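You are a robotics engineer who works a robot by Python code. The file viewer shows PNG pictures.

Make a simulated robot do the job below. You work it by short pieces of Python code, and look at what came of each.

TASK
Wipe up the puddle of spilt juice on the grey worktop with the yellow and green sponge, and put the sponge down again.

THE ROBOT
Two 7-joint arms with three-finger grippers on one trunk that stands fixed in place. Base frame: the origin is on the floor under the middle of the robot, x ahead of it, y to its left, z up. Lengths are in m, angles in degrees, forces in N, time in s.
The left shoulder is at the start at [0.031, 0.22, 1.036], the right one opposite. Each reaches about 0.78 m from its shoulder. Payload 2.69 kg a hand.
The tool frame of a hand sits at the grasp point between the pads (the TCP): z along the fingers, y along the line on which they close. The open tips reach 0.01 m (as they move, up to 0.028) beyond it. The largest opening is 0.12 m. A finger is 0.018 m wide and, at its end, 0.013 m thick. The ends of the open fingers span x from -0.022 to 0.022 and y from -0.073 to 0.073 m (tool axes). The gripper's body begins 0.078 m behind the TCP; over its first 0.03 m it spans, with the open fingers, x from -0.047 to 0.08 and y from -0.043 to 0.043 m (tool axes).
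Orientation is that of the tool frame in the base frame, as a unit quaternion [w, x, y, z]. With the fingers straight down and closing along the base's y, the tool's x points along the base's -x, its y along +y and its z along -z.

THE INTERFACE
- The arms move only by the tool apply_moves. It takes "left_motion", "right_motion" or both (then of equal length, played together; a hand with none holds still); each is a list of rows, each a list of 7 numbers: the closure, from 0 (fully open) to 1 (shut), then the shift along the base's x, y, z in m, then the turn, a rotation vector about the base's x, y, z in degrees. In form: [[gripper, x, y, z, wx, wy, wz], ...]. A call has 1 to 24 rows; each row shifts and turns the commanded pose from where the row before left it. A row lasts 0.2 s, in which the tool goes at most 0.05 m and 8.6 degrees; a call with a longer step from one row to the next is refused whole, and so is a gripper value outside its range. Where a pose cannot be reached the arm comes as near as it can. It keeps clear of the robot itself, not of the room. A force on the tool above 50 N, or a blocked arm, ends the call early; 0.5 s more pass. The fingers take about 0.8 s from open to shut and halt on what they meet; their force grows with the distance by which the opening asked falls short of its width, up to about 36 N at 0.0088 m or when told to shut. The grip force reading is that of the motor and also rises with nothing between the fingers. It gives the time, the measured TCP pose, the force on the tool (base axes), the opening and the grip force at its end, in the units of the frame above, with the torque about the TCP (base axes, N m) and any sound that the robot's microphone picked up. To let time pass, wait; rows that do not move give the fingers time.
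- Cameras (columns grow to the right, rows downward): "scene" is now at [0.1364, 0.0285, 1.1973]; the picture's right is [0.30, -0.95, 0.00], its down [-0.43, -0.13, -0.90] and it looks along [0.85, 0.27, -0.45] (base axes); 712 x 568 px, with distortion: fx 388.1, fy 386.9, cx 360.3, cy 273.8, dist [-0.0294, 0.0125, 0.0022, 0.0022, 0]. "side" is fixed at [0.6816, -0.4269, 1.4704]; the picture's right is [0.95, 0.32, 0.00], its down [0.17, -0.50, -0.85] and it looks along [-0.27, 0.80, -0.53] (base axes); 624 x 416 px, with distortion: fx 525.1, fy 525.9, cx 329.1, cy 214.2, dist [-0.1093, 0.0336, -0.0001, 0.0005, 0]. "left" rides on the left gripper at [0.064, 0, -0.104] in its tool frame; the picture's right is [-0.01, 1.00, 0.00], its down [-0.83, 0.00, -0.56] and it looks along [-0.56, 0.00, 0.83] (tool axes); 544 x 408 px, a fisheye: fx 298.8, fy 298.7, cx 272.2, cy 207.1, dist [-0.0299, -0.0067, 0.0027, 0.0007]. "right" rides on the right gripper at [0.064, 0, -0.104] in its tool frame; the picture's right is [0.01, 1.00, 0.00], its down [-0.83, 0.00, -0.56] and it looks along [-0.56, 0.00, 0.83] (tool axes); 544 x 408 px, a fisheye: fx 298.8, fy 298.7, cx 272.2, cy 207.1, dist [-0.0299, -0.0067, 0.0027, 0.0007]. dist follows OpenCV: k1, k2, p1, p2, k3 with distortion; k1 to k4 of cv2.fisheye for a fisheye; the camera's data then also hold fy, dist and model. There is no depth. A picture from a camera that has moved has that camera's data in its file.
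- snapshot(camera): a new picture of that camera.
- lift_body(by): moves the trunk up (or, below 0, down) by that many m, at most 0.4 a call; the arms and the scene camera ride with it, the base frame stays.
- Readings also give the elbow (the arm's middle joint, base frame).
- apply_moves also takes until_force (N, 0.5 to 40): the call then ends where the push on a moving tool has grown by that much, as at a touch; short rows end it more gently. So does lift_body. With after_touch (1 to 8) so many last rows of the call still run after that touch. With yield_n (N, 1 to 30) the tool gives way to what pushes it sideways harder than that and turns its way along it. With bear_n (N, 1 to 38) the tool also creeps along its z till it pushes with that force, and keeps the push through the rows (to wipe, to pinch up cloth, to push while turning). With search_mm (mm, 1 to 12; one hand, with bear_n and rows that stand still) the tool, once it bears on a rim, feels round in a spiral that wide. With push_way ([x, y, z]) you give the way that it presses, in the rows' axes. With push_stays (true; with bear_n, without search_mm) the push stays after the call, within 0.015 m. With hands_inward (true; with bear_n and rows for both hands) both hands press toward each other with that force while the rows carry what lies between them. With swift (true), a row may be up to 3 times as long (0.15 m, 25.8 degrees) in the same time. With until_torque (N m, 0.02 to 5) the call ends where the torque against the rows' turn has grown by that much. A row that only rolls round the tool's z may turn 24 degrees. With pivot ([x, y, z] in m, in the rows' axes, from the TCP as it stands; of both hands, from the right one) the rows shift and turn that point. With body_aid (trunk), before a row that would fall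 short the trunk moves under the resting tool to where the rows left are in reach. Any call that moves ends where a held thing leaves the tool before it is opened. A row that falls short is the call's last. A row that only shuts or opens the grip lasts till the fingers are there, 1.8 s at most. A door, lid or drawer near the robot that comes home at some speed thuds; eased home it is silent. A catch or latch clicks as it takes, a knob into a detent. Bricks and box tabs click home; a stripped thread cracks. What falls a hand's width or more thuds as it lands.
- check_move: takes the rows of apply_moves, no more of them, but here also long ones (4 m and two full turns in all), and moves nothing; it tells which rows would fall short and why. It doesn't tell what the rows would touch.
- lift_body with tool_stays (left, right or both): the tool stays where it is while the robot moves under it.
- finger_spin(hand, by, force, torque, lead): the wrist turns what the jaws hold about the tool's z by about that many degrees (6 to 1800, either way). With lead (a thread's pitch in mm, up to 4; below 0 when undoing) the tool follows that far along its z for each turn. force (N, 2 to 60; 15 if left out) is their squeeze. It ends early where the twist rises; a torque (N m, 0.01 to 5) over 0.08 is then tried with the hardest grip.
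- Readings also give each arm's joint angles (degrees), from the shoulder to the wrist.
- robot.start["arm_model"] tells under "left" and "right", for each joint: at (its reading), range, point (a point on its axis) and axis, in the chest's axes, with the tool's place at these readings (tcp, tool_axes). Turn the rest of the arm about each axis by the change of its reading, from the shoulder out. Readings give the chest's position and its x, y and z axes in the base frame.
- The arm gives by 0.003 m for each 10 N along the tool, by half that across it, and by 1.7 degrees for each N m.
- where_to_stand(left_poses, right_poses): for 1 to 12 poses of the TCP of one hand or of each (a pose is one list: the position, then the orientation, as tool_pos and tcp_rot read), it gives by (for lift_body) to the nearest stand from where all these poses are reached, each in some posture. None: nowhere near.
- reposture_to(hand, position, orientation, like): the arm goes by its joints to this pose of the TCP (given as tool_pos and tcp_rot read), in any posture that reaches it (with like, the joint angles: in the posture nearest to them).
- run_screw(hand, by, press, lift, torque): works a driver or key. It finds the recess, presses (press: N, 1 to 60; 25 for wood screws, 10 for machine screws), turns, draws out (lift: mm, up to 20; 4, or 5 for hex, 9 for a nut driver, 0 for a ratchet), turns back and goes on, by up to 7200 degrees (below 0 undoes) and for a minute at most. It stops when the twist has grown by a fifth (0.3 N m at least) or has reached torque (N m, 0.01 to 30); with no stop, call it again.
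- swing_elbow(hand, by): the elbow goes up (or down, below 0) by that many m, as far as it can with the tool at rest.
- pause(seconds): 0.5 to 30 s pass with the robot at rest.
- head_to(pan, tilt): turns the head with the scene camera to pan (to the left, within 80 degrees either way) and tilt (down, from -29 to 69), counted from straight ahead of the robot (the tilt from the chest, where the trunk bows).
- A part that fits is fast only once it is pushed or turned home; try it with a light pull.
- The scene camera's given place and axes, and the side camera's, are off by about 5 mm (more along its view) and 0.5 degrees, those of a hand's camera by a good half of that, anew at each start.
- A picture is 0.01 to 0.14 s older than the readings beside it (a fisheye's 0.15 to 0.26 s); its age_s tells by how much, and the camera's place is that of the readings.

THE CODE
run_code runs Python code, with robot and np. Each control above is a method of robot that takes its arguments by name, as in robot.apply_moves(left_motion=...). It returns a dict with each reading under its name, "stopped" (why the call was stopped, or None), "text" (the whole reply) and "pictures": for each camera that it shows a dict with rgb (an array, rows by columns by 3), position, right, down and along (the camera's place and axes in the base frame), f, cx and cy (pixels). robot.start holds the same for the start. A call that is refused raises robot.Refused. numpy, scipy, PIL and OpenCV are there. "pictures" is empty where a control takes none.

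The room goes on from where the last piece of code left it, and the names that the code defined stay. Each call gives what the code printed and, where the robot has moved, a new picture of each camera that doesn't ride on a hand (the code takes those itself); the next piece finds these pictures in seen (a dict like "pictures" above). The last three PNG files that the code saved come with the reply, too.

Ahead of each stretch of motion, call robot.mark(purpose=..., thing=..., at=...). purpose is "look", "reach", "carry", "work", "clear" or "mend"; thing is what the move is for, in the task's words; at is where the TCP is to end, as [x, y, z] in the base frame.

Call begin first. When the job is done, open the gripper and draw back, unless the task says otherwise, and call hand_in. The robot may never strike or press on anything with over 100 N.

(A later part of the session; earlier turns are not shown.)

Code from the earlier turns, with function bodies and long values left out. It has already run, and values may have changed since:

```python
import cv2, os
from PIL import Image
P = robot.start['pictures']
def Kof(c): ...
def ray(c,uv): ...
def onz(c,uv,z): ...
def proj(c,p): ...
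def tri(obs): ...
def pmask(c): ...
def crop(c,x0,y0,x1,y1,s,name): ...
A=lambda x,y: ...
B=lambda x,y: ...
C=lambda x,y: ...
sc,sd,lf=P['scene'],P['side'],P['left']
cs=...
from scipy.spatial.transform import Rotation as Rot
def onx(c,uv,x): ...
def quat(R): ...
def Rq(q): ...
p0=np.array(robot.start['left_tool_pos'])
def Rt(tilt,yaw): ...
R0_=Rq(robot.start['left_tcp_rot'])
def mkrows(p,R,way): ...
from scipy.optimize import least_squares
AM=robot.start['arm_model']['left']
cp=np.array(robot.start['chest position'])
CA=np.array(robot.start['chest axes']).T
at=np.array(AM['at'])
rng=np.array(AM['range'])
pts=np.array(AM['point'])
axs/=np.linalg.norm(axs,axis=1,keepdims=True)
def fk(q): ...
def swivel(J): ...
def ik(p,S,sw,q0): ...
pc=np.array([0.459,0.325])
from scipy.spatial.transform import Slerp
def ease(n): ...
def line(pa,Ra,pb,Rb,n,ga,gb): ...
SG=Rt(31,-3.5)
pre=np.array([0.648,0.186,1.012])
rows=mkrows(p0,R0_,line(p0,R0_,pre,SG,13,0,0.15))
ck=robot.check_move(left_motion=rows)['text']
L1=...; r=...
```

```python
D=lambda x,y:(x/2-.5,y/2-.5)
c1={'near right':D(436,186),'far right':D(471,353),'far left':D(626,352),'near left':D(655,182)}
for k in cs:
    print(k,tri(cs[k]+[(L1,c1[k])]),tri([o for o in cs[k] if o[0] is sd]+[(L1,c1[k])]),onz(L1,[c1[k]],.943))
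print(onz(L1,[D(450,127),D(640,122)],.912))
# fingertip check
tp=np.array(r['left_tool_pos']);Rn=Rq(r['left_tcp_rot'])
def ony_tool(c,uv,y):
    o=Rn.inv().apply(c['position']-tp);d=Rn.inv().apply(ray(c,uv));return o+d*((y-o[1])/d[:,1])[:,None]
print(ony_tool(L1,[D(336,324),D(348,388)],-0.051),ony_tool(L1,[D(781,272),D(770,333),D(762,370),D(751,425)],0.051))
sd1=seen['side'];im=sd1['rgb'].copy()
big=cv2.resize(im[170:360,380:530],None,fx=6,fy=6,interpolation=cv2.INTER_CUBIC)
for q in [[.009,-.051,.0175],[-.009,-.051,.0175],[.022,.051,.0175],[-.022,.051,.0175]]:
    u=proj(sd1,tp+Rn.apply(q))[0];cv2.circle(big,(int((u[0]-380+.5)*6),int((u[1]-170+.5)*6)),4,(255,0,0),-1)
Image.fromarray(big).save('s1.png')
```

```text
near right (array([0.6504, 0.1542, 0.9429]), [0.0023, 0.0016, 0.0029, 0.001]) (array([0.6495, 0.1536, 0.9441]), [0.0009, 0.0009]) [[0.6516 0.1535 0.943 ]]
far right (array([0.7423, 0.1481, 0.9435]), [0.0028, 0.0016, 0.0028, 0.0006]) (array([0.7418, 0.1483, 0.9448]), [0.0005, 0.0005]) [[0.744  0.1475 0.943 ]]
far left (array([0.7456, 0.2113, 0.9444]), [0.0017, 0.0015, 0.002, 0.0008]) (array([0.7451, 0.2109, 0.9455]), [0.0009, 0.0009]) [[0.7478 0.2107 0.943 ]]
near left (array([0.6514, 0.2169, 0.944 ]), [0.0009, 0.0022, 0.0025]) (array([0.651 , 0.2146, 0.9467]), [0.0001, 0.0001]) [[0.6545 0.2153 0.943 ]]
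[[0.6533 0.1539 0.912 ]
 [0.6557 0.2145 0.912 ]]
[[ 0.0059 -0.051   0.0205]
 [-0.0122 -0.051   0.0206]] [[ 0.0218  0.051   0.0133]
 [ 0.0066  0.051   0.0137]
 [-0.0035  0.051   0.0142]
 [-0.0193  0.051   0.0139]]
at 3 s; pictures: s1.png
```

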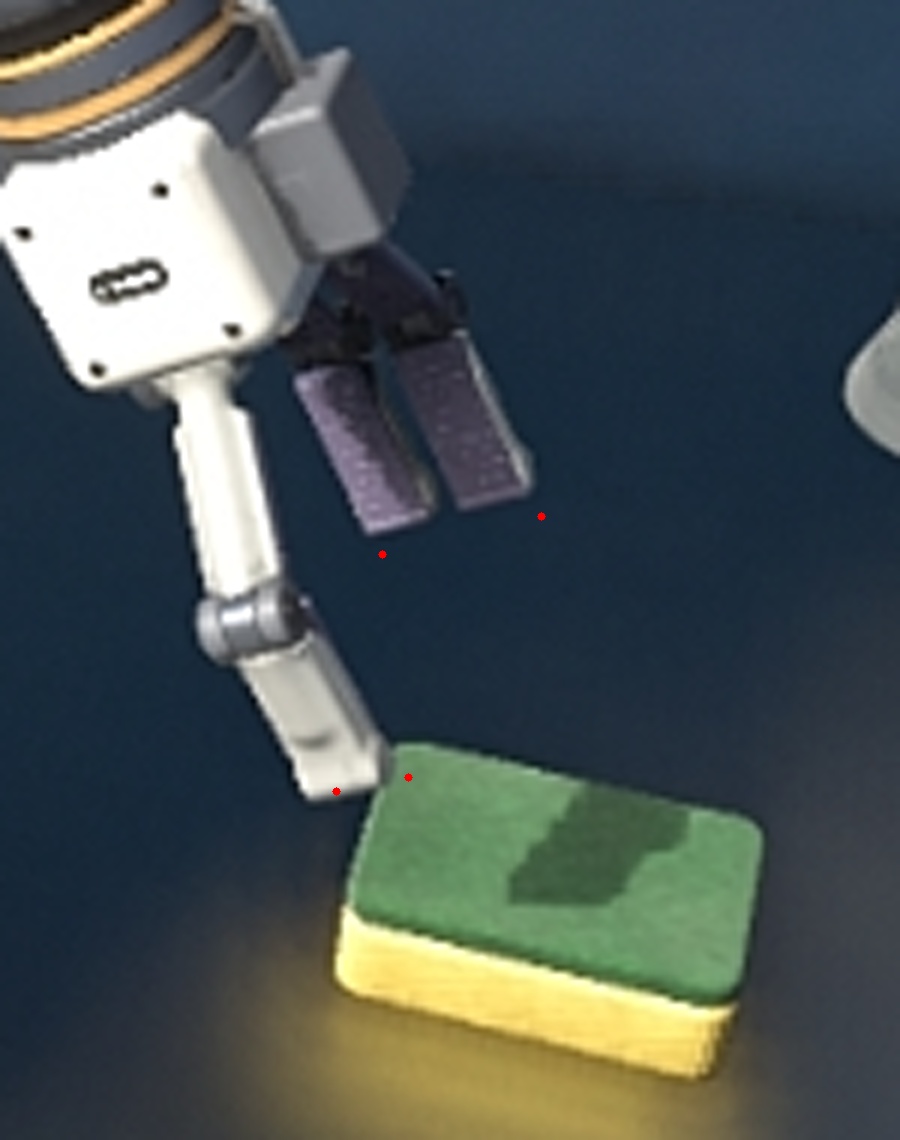

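```python
G=np.array([0.686,0.181,0.9515])
way=line(pre,SG,G,SG,5,0.15,0.27)+[(0.52,G,SG),(0.52,G,SG),(0.52,G,SG)]
rows=mkrows(pre,SG,way)
ck=robot.check_move(left_motion=rows)['text'];print(ck)
def show(r):
    print({k:r[k] for k in r if k.startswith('left') or k in('stopped','time')}); print([l for l in r['text'].split('\n') if not l.startswith(('left','right','chest','head','trunk','time'))])
if ck.startswith('every'):
    robot.mark(purpose='reach',thing='yellow and green sponge',at=list(G))
    r=robot.apply_moves(left_motion=rows);show(r)
    L2=robot.snapshot(camera='left')['pictures']['left'];crop(L2,0,0,544,408,2,'l2.png')
    S2=robot.snapshot(camera='side')['pictures']['side'];crop(S2,400,230,540,370,6,'s2.png')
```

```text
every row is in reach
{'stopped': None, 'time': 5.9, 'left_tool_pos': [0.684, 0.1797, 0.9518], 'left_tcp_rot': [0.269, 0.032, 0.963, -0.007], 'left_wrist_force': [-0.6, 1.0, 2.1], 'left_mean force': [-0.03, 0.41, 1.25], 'left_torque': [0.04, -0.03, 0.0], 'left_finger_gap': 0.0585, 'left_gripper_force': 2.4, 'left_joint angles': [131.3, -13.2, -35.7, 33.8, 44.1, -56.4, -13.2], 'left_elbow': [0.3029, 0.1695, 1.1323], "left joints allow a turn about the tool's z of": [170.0, -190.0]}
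[]
at 6 s; pictures: scene, side, l2.png, s2.png
```

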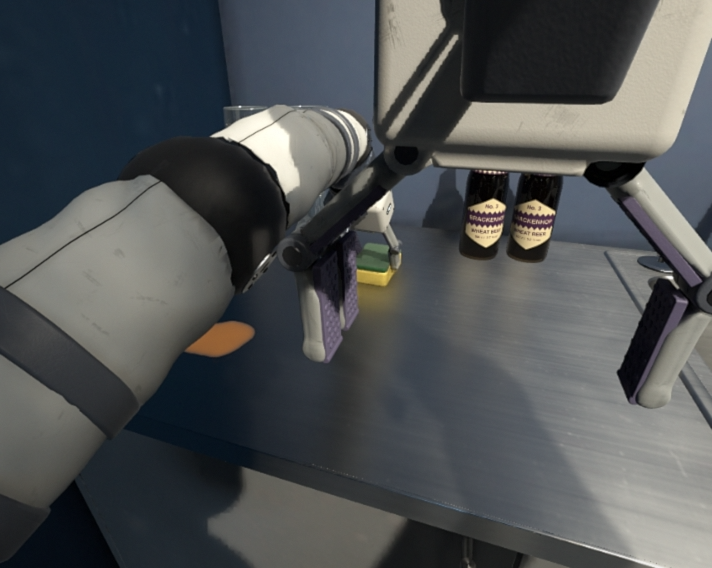

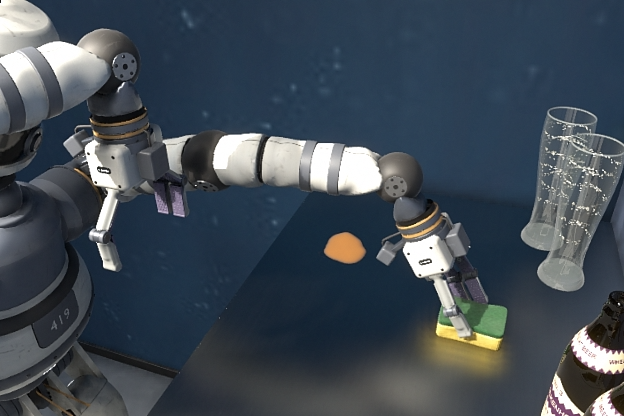

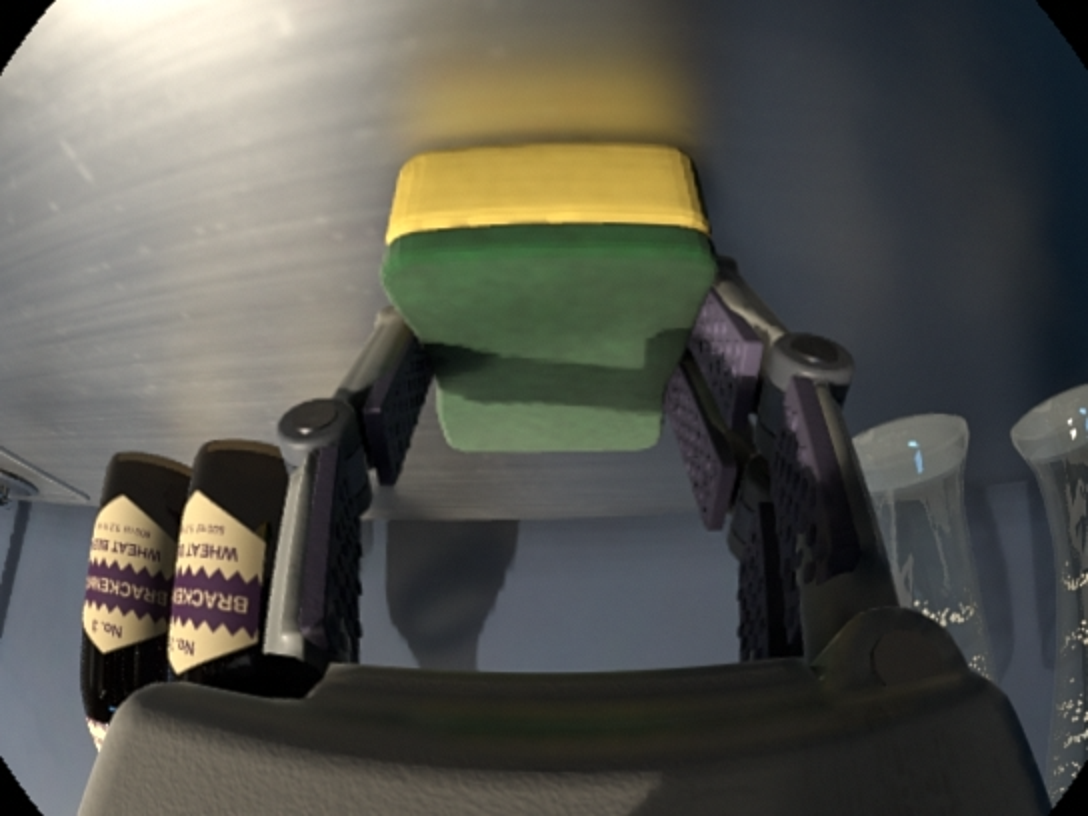

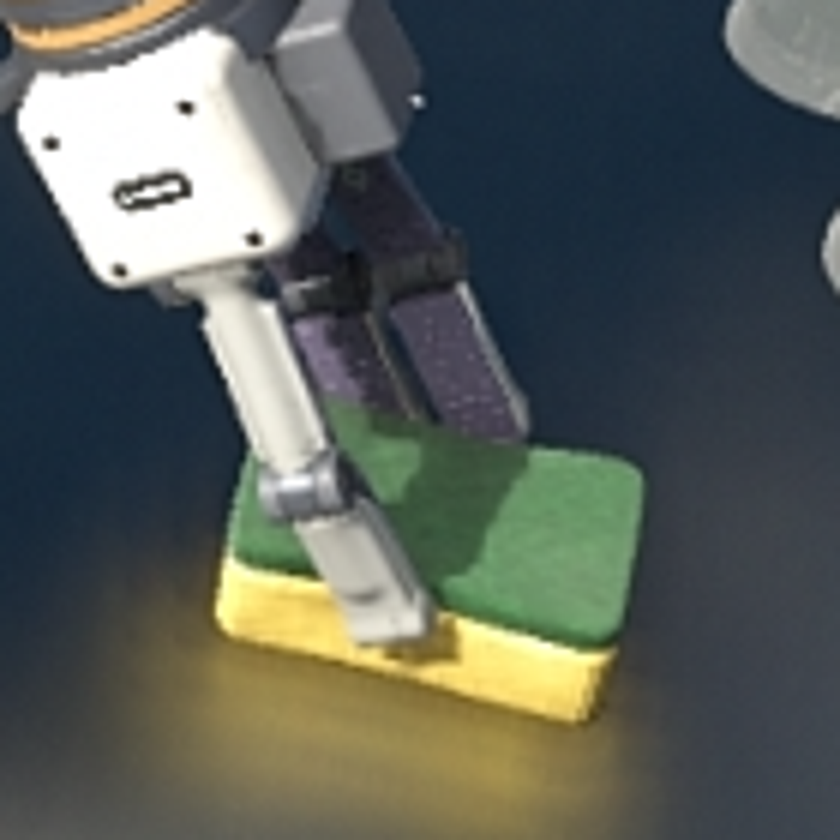

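```python
r=robot.apply_moves(left_motion=[[0.61,0,0,0,0,0,0]]);show(r)
L2=robot.snapshot(camera='left')['pictures']['left'];crop(L2,0,0,544,408,2,'l2.png')
S2=robot.snapshot(camera='side')['pictures']['side'];crop(S2,400,230,540,370,6,'s2.png')
```

```text
{'stopped': None, 'time': 7.1, 'left_tool_pos': [0.6849, 0.181, 0.9518], 'left_tcp_rot': [0.268, 0.032, 0.963, -0.007], 'left_wrist_force': [-0.2, 0.2, 3.0], 'left_mean force': [-0.06, 0.28, 1.61], 'left_torque': [0.02, -0.03, 0.01], 'left_finger_gap': 0.0484, 'left_gripper_force': 4.8, 'left_joint angles': [131.3, -13.0, -35.7, 33.6, 44.0, -56.6, -13.3], 'left_elbow': [0.3001, 0.1714, 1.1331], "left joints allow a turn about the tool's z of": [170.0, -190.0]}
[]
at 7 s; pictures: scene, side, l2.png, s2.png
```

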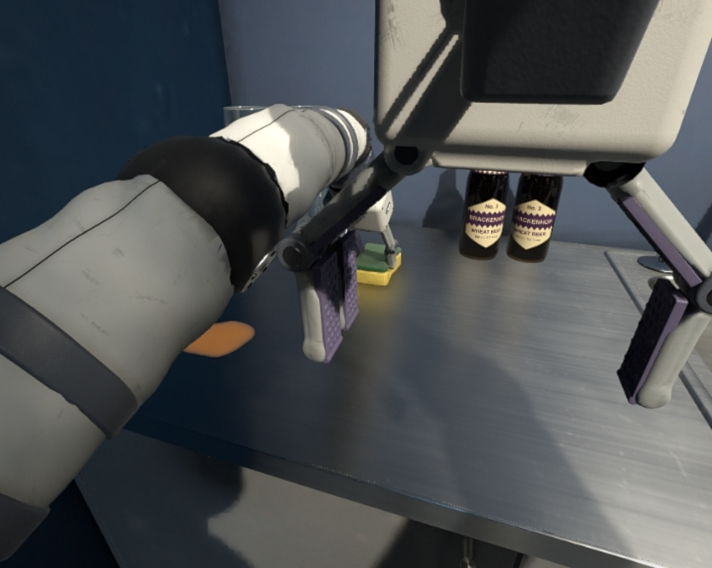

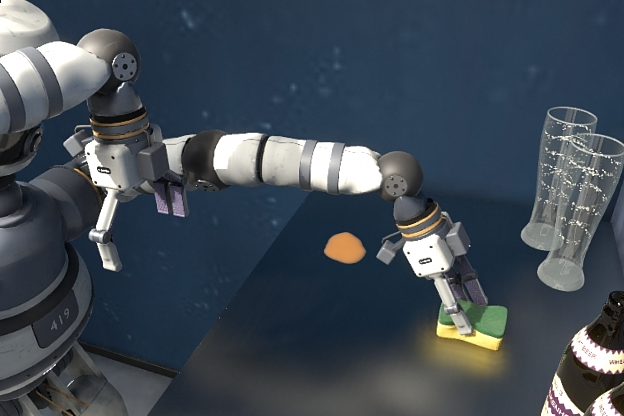

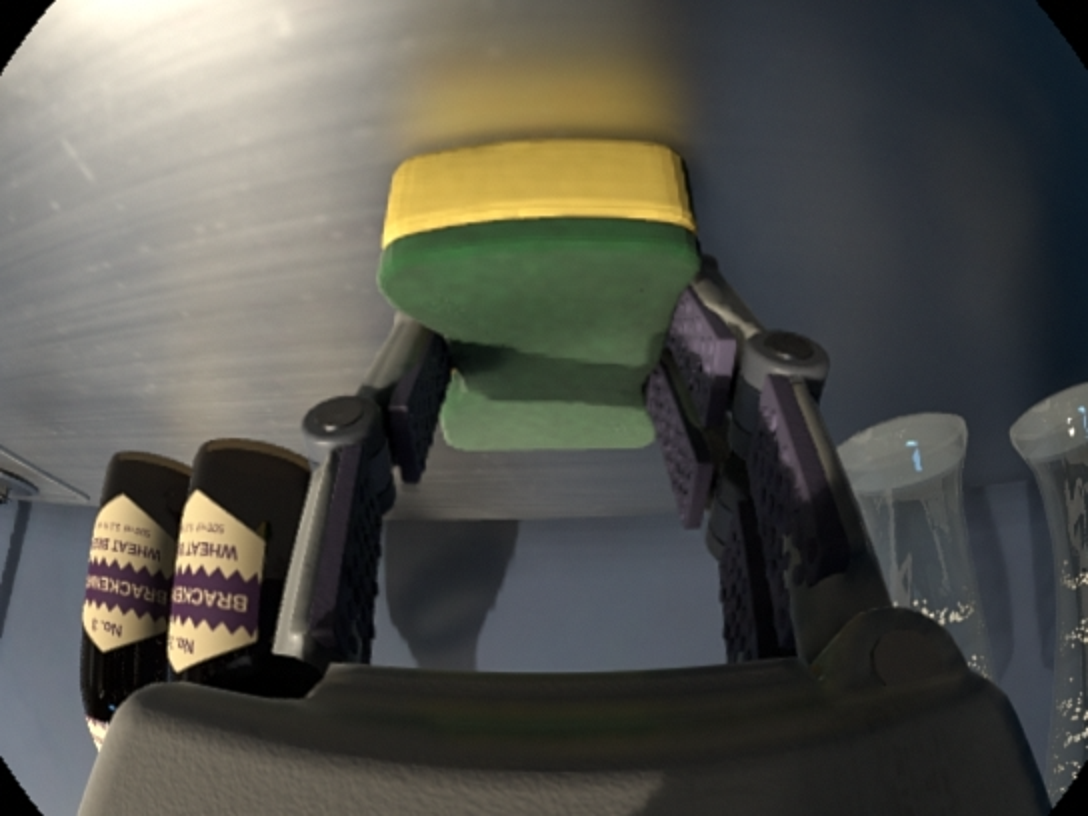

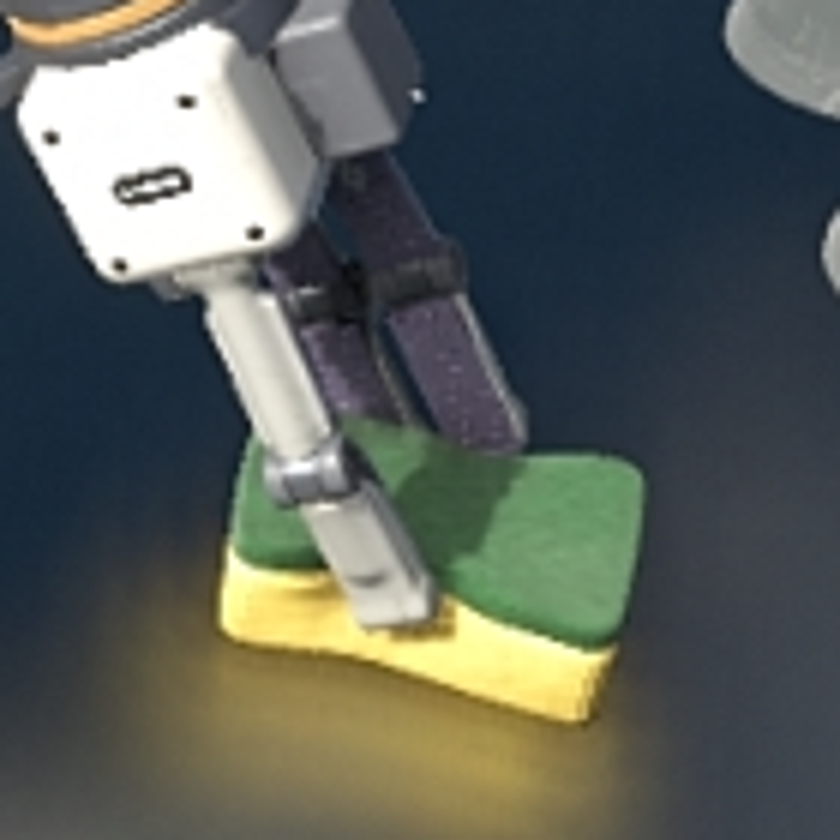

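```python
yaw=-55;SW=Rt(31,yaw)
eL=np.array([np.cos(np.radians(yaw)),np.sin(np.radians(yaw)),0]);eW=np.array([-eL[1],eL[0],0])
PC=np.array([0.459,0.323,0.911])
for k in ['scene','side','left']:
    m,ce,st=pmask(P[k]);co=cv2.findContours(m,cv2.RETR_EXTERNAL,cv2.CHAIN_APPROX_NONE)[0][0].reshape(-1,2)
    w=onz(P[k],co,0.911)-PC;print(k,(w@eL).min(),(w@eL).max(),(w@eW).min(),(w@eW).max())
def T(l,w,z): 
    p=PC+eL*(l-0.014)+eW*w;p[2]=z;return p
g=0.61
end=T(-0.003,-0.062,0.962);print(end)
n=14;s=ease(n);sl=Slerp([0,1],Rot.concatenate([SG,SW]))
way=[(g,G+[-0.003,0,0.008],SG),(g,G+[-0.011,0.002,0.024],SG)]
a=way[-1][1]
for si in s:
    p=a+(end-a)*si;p[2]+=0.022*np.sin(np.pi*min(si,1))**0.6 if si<0.9999 else 0
    p[1]+=0.03*np.sin(np.pi*si)
    way.append((g,p,sl(min(1,si))))
rows=mkrows(G,SG,way)
ext=mkrows(end,SW,[(g,T(0,-0.062,.949),SW),(g,T(0,0.07,.949),SW),(g,T(0.03,0.07,.949),SW),(g,T(0.03,-0.05,.949),SW),(g,T(-0.03,-0.05,.949),SW),(g,T(-0.03,0.07,.949),SW)])
print(robot.check_move(left_motion=rows+ext)['text'])
ck=robot.check_move(left_motion=rows+ext[:2])['text'];print(ck)
if ck.startswith('every'):
    robot.mark(purpose='carry',thing='yellow and green sponge',at=list(end))
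    r=robot.apply_moves(left_motion=rows);show(r)
    L3=robot.snapshot(camera='left')['pictures']['left'];crop(L3,0,0,544,408,2,'l3.png')
    S3=robot.snapshot(camera='side')['pictures']['side'];crop(S3,250,170,400,310,6,'s3.png')
```

```text
scene -0.04300098987801213 0.04794271508185541 -0.0374682692469502 0.033886415508140255
side -0.0509129662271734 0.04139258252969679 -0.04011115080845575 0.031065972679901084
left -0.046987487093987916 0.04471910839647313 -0.038547735640188874 0.03256993413153769
[0.3985 0.3014 0.962 ]
every row is in reach
every row is in reach
{'stopped': None, 'time': 10.9, 'left_tool_pos': [0.3981, 0.301, 0.9617], 'left_tcp_rot': [0.238, 0.444, 0.855, -0.123], 'left_wrist_force': [0.0, 0.0, -0.2], 'left_torque': [-0.01, -0.01, -0.01], 'left_finger_gap': 0.048, 'left_gripper_force': 4.0, 'left_joint angles': [169.0, -6.6, -43.8, 110.4, 60.1, -70.7, -125.0], 'left_elbow': [0.1905, 0.2054, 1.2845], "left joints allow a turn about the tool's z of": [40.0, -300.0]}
[]
at 11 s; pictures: scene, side, l3.png, s3.png
```

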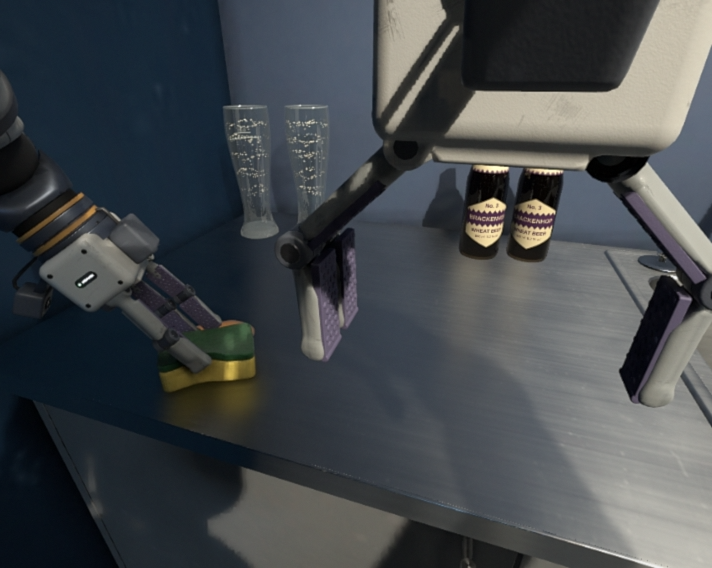

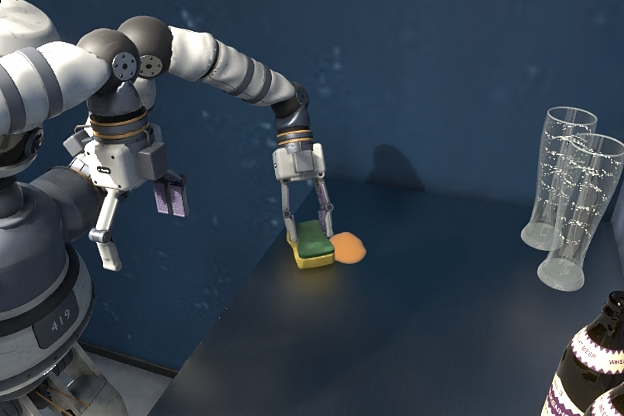

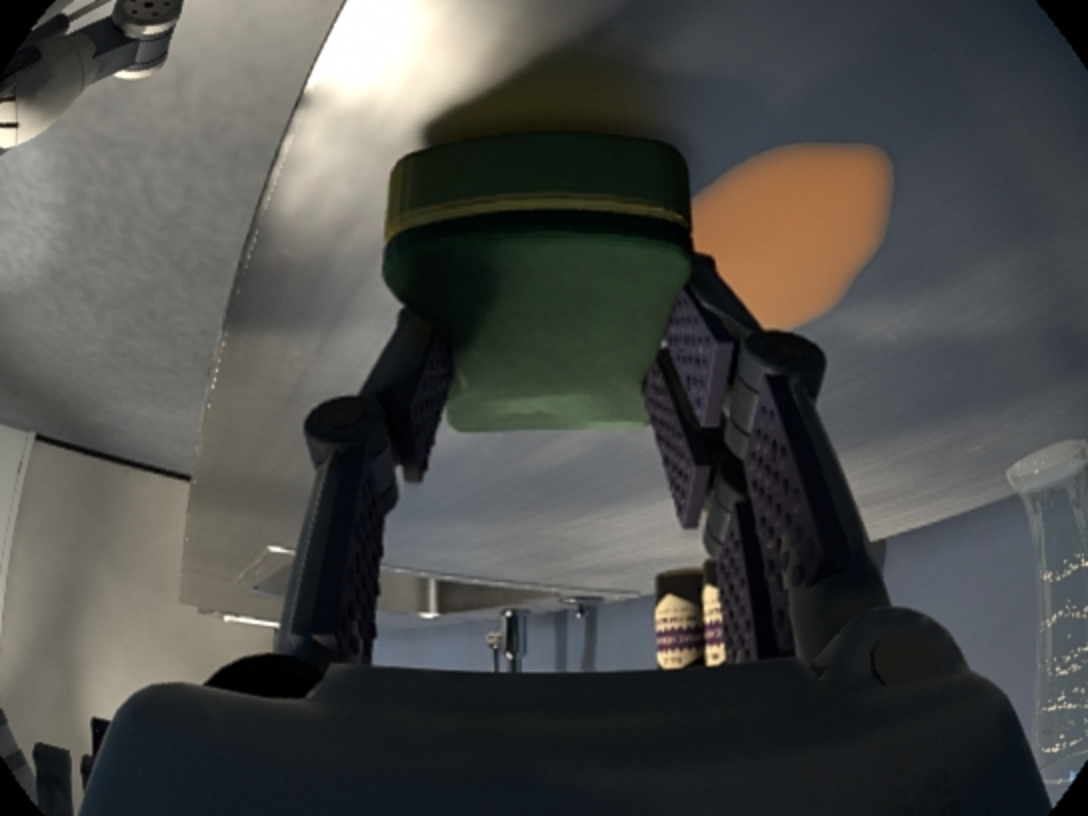

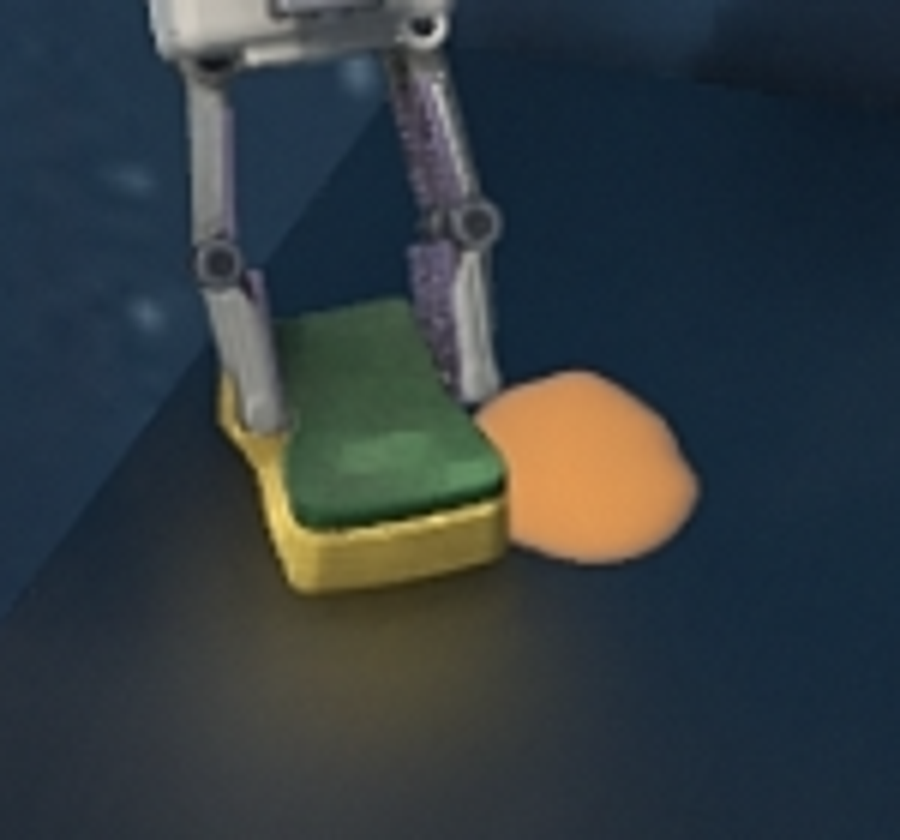

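```python
cur=end.copy()
tgt=T(-0.003,-0.062,0.950)
robot.mark(purpose='work',thing='puddle of spilt juice',at=list(tgt))
r=robot.apply_moves(left_motion=[[g,0,0,-0.005,0,0,0],[g,0,0,-0.004,0,0,0],[g,0,0,-0.003,0,0,0],[g,0,0,0,0,0,0],[g,0,0,0,0,0,0]]);show(r)
cur=tgt
def look():
    global LL,SS,CC
    LL=robot.snapshot(camera='left')['pictures']['left'];crop(LL,0,0,544,408,2,'l.png')
    SS=robot.snapshot(camera='side')['pictures']['side'];crop(SS,260,180,430,310,6,'s.png')
    CC=robot.snapshot(camera='scene')['pictures']['scene'];crop(CC,110,260,310,420,5,'c.png')
look()
```

```text
{'stopped': None, 'time': 12.0, 'left_tool_pos': [0.3979, 0.3014, 0.9528], 'left_tcp_rot': [0.24, 0.444, 0.854, -0.123], 'left_wrist_force': [0.4, -0.1, 5.2], 'left_mean force': [0.13, -0.19, 4.53], 'left_torque': [0.01, -0.05, -0.04], 'left_finger_gap': 0.0484, 'left_gripper_force': 4.5, 'left_joint angles': [166.0, -8.2, -46.0, 111.2, 63.7, -72.3, -128.2], 'left_elbow': [0.2038, 0.1976, 1.272], "left joints allow a turn about the tool's z of": [40.0, -300.0]}
[]
at 12 s; pictures: scene, side, l.png, s.png, c.png
```

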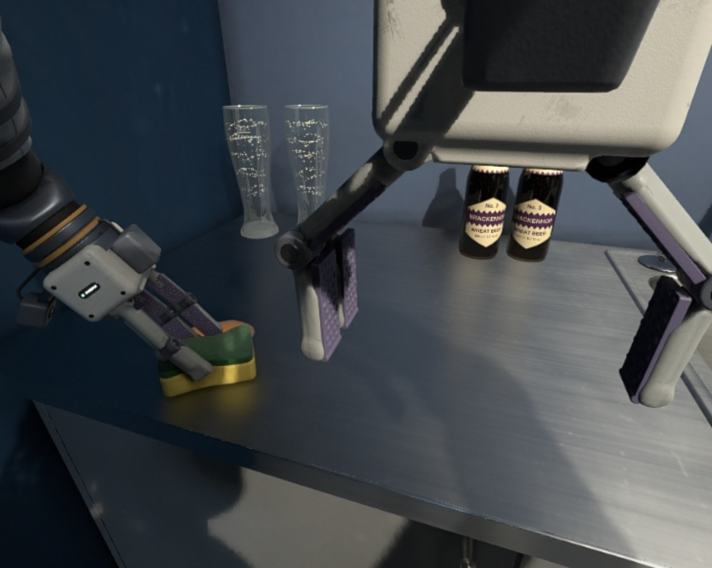

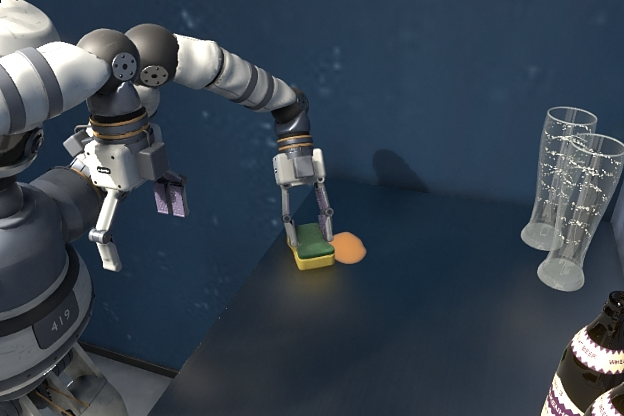

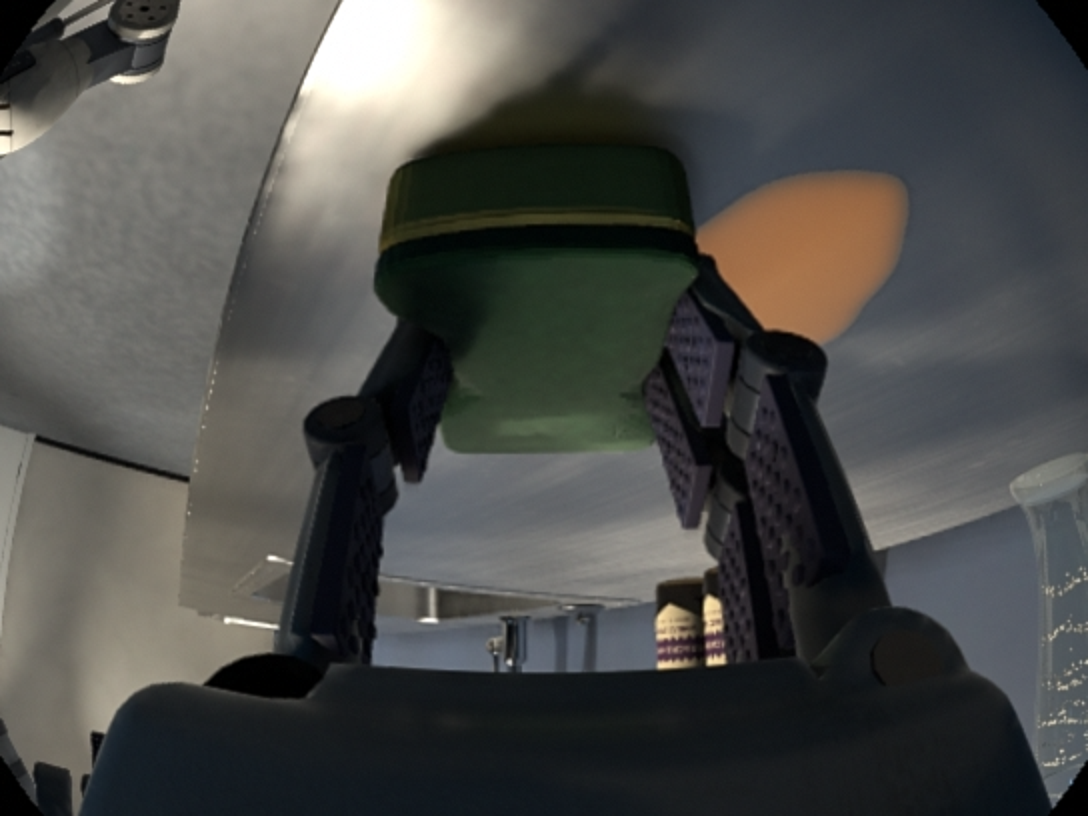

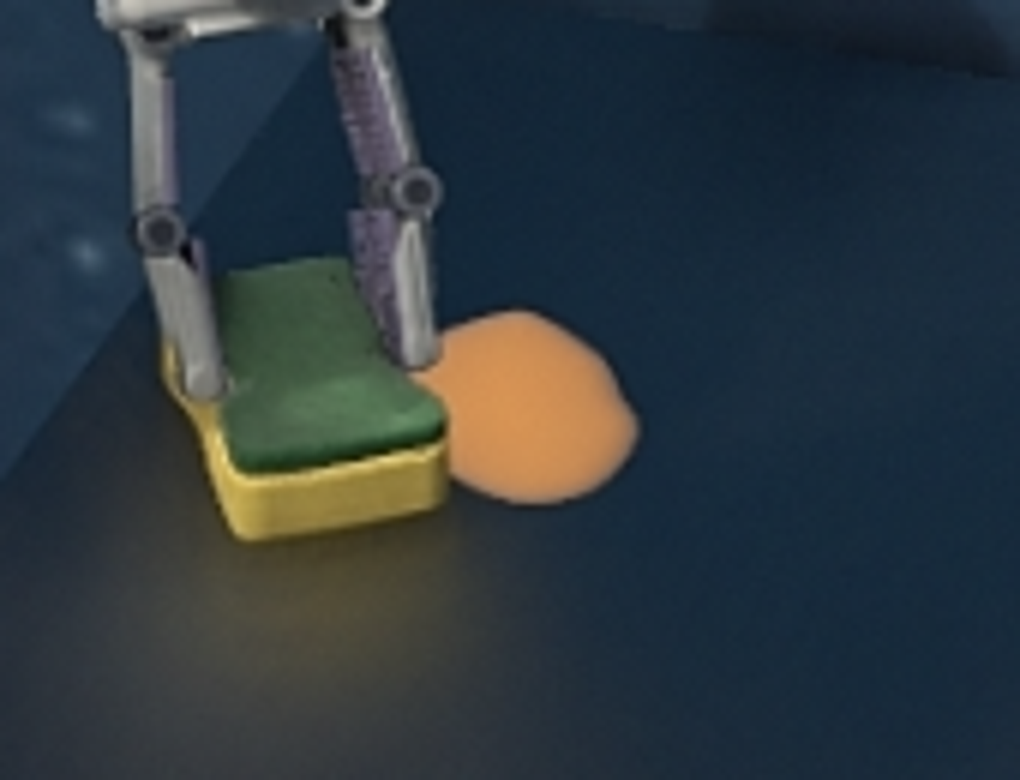

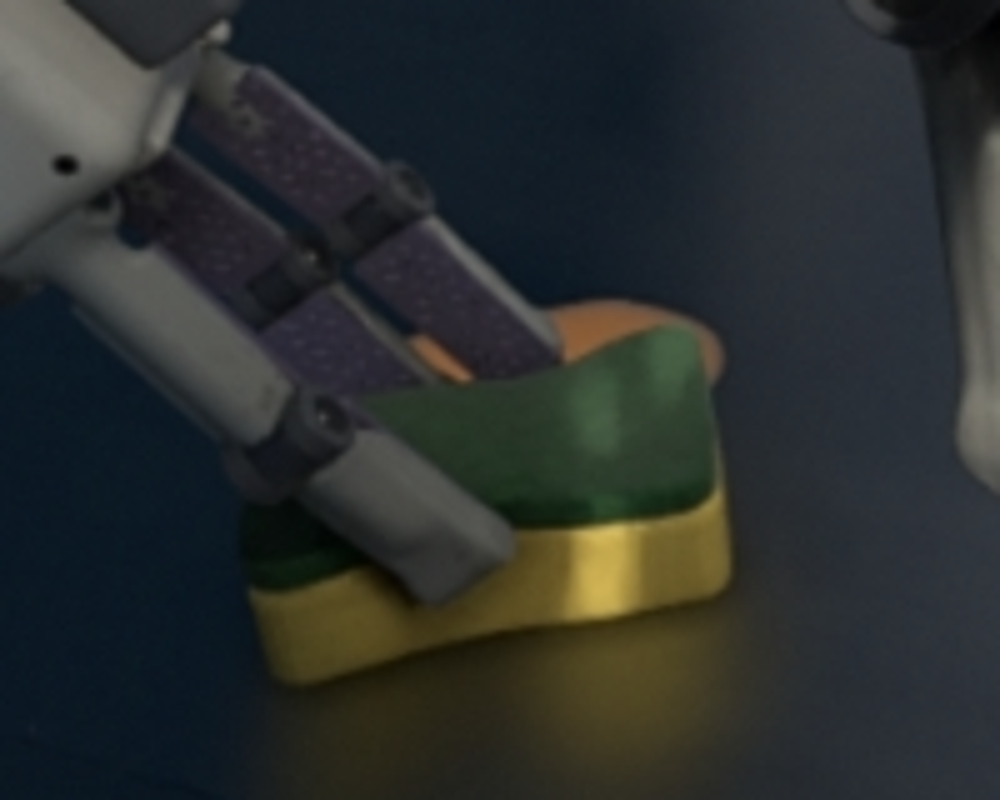

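```python
tgt=T(-0.003,0.070,0.951)
d=(tgt-cur);d[2]=0
rows=[[g]+list(d/22)+[0,0,0] for i in range(22)]
robot.mark(purpose='work',thing='puddle of spilt juice',at=list(tgt))
r=robot.apply_moves(left_motion=rows,bear_n=3.5,push_way=[0,0,-1]);show(r)
cur=tgt;print(tgt)
look()
```

```text
{'stopped': None, 'time': 16.8, 'left_tool_pos': [0.504, 0.3769, 0.9515], 'left_tcp_rot': [0.237, 0.445, 0.854, -0.125], 'left_wrist_force': [-1.0, -1.3, 3.4], 'left_torque': [-0.05, 0.03, -0.04], 'left_finger_gap': 0.0478, 'left_gripper_force': 4.9, 'left_joint angles': [149.4, 8.5, -44.5, 70.3, 59.5, -79.7, -111.7], 'left_elbow': [0.2576, 0.2806, 1.2092], "left joints allow a turn about the tool's z of": [110.0, -290.0]}
[]
[0.5066 0.3771 0.951 ]
at 17 s; pictures: scene, side, l.png, s.png, c.png
```

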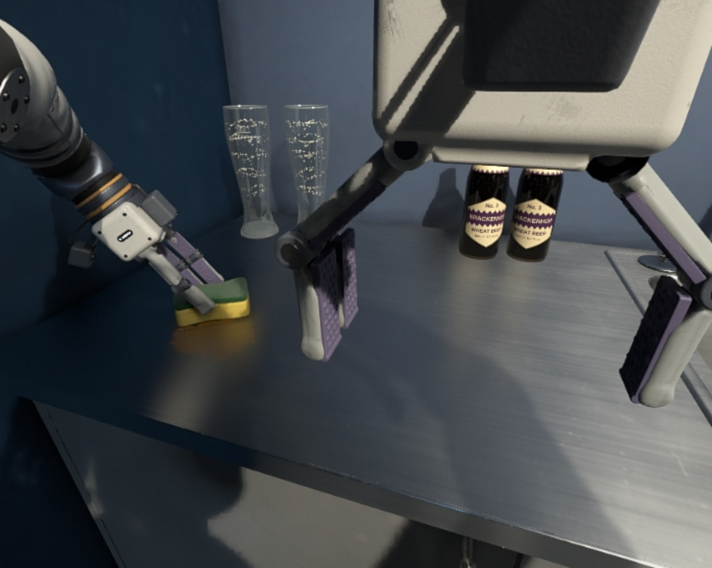

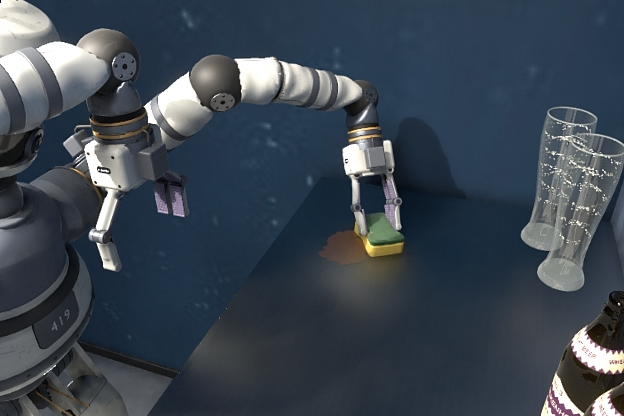

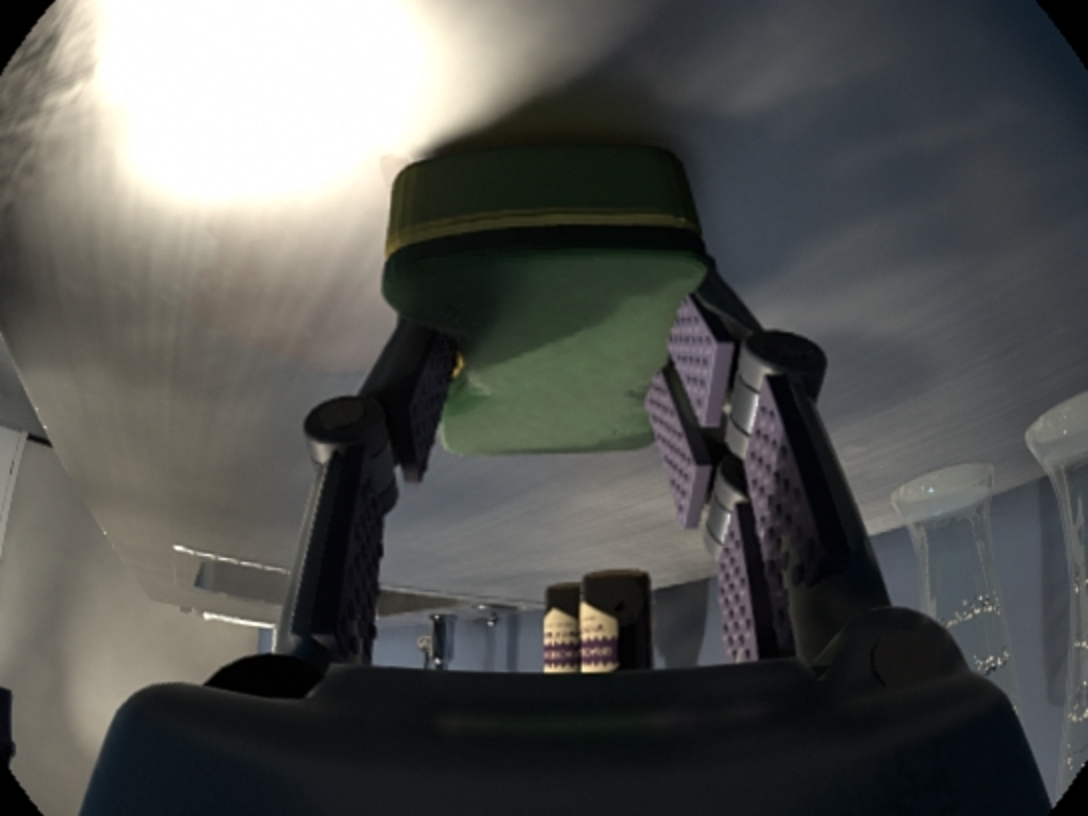

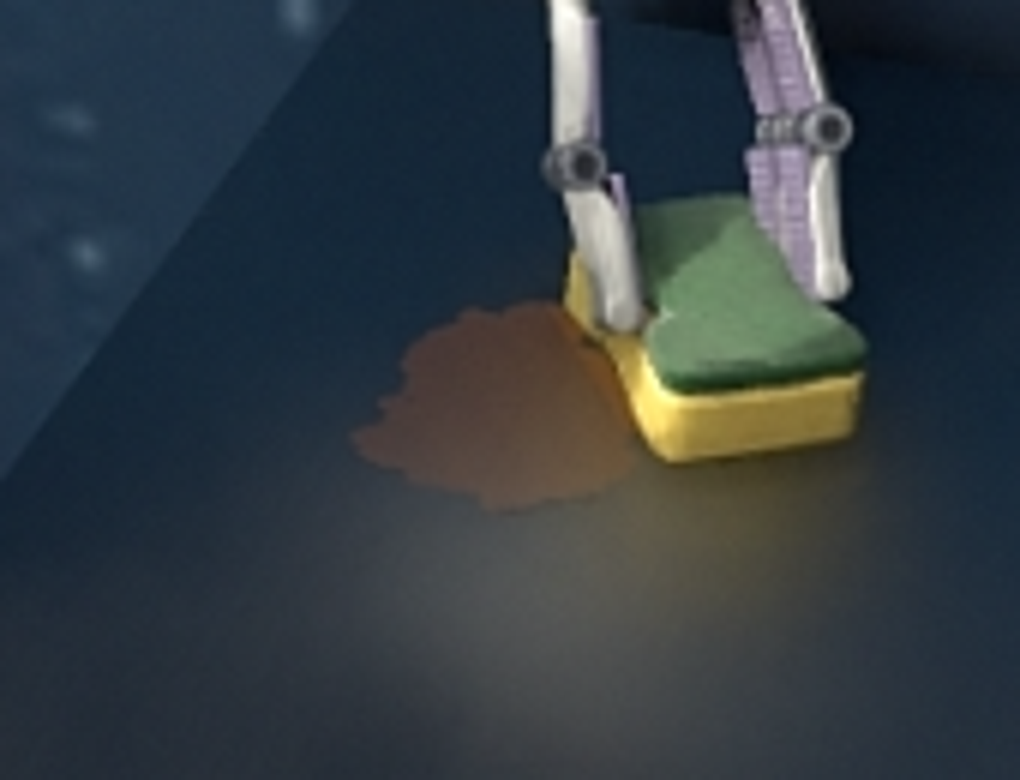

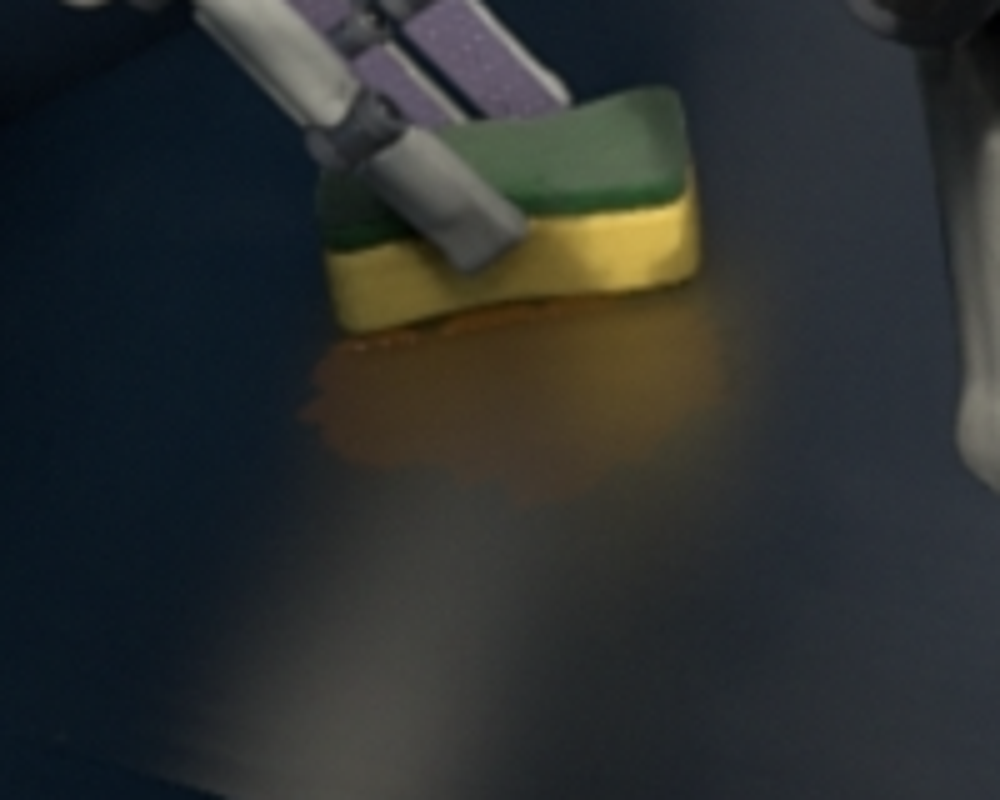

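```python
def topview(c,name,gain=1.0):
    ls=np.linspace(-0.13,0.13,781);ws=np.linspace(-0.15,0.17,961)
    Wg,Lg=np.meshgrid(ws,ls)
    pts_=PC+Lg[...,None]*eL+Wg[...,None]*eW
    u=proj(c,pts_.reshape(-1,3)).reshape(781,961,2).astype(np.float32)
    im=cv2.remap(c['rgb'],u[...,0],u[...,1],cv2.INTER_CUBIC)
    im=np.clip(im*gain,0,255).astype(np.uint8)
    for l in np.arange(-0.1,0.11,0.05):
        for w in np.arange(-0.1,0.16,0.05):
            x,y=int((w+.15)*3000),int((l+.13)*3000);cv2.drawMarker(im,(x,y),(255,255,255),cv2.MARKER_CROSS,8,1)
            cv2.putText(im,f'l{l*100:.0f} w{w*100:.0f}',(x+4,y-4),0,0.35,(255,255,255),1)
    Image.fromarray(im).save(name)
topview(SS,'ts.png',1.6);topview(CC,'tc.png',2.0)
```

```text
at 17 s; pictures: ts.png, tc.png
```

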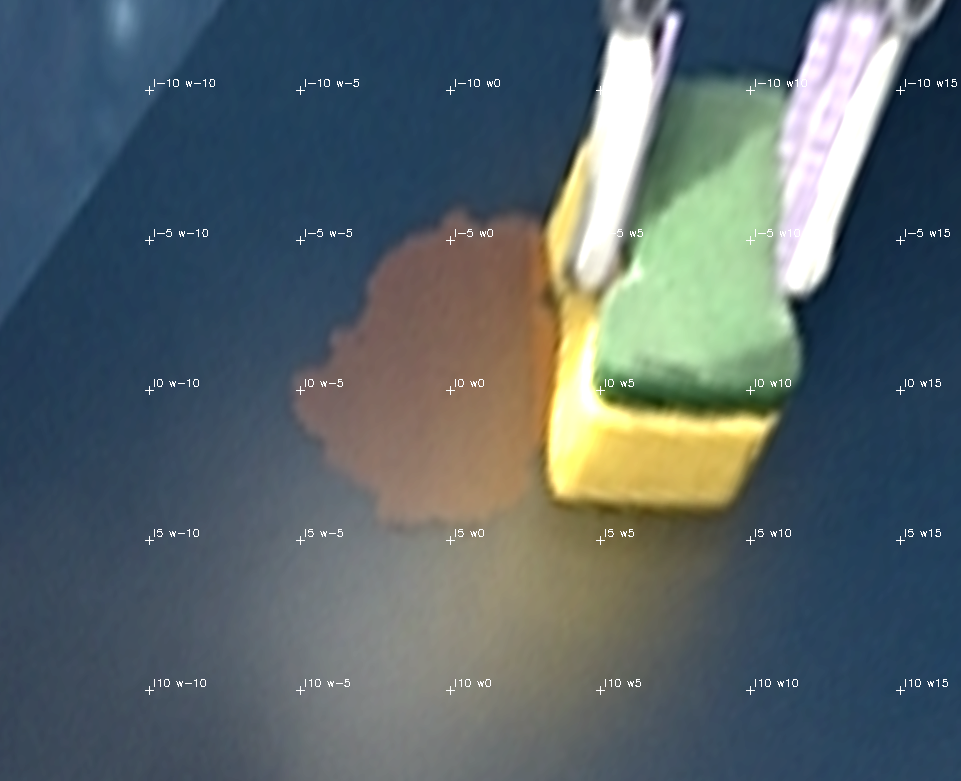

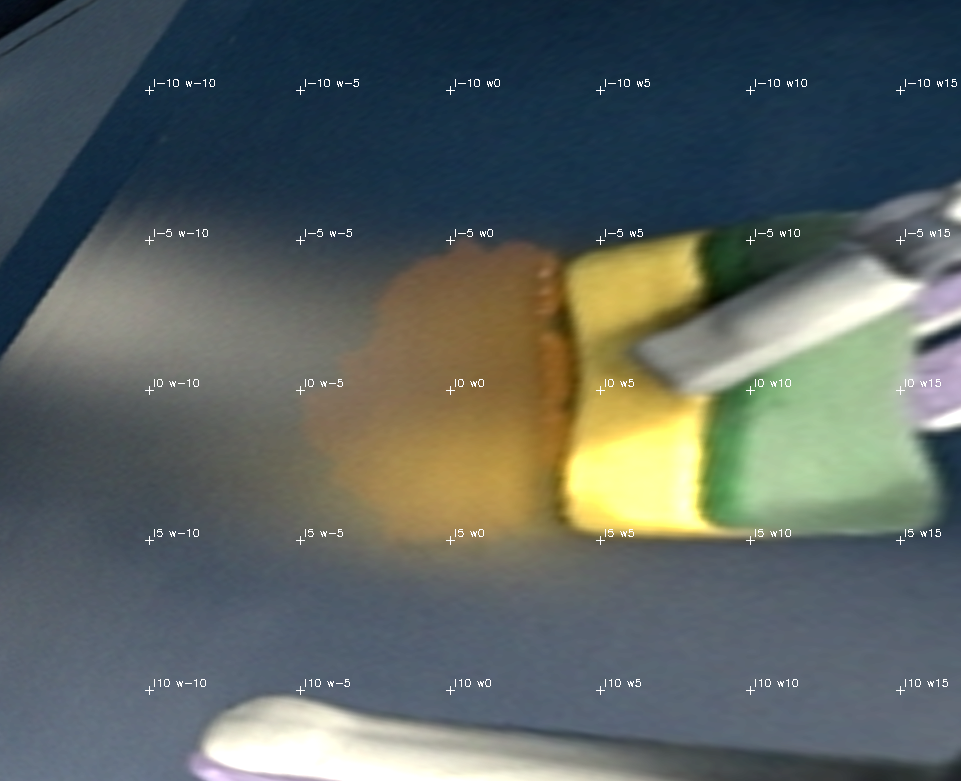

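```python
lw=np.array([-0.003,0.070])
def stroke(pts2,n,bear=3.5):
    global lw,r
    pl=np.array([lw]+pts2,float);s=np.r_[0,np.cumsum(np.linalg.norm(np.diff(pl,axis=0),axis=1))]
    u=np.linspace(0,s[-1],n+1);q=np.stack([np.interp(u,s,pl[:,0]),np.interp(u,s,pl[:,1])],1)
    rows=[[g]+list(eL*a+eW*b)+[0,0,0] for a,b in np.diff(q,axis=0)]
    ck=robot.check_move(left_motion=rows)['text'];print(ck)
    assert ck.startswith('every')
    tg=T(*pl[-1],0.952)
    robot.mark(purpose='work',thing='puddle of spilt juice',at=list(tg))
    r=robot.apply_moves(left_motion=rows,bear_n=bear,push_way=[0,0,-1]);show(r);print(tg)
    lw=pl[-1]
stroke([[0.008,0.066],[0.014,0.055],[0.014,-0.058],[0.008,-0.070]],22)
look();topview(SS,'ts.png',1.6)
```

```text
every row is in reach
{'stopped': None, 'time': 21.7, 'left_tool_pos': [0.3995, 0.2875, 0.9527], 'left_tcp_rot': [0.24, 0.442, 0.856, -0.121], 'left_wrist_force': [1.3, 0.7, 3.5], 'left_torque': [-0.02, -0.08, 0.04], 'left_finger_gap': 0.0482, 'left_gripper_force': 5.6, 'left_joint angles': [170.1, -6.8, -40.5, 112.9, 60.9, -67.0, -125.0], 'left_elbow': [0.1838, 0.2023, 1.2832], "left joints allow a turn about the tool's z of": [40.0, -260.0]}
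[]
[0.3982 0.2878 0.952 ]
at 22 s; pictures: scene, side, s.png, c.png, ts.png
```

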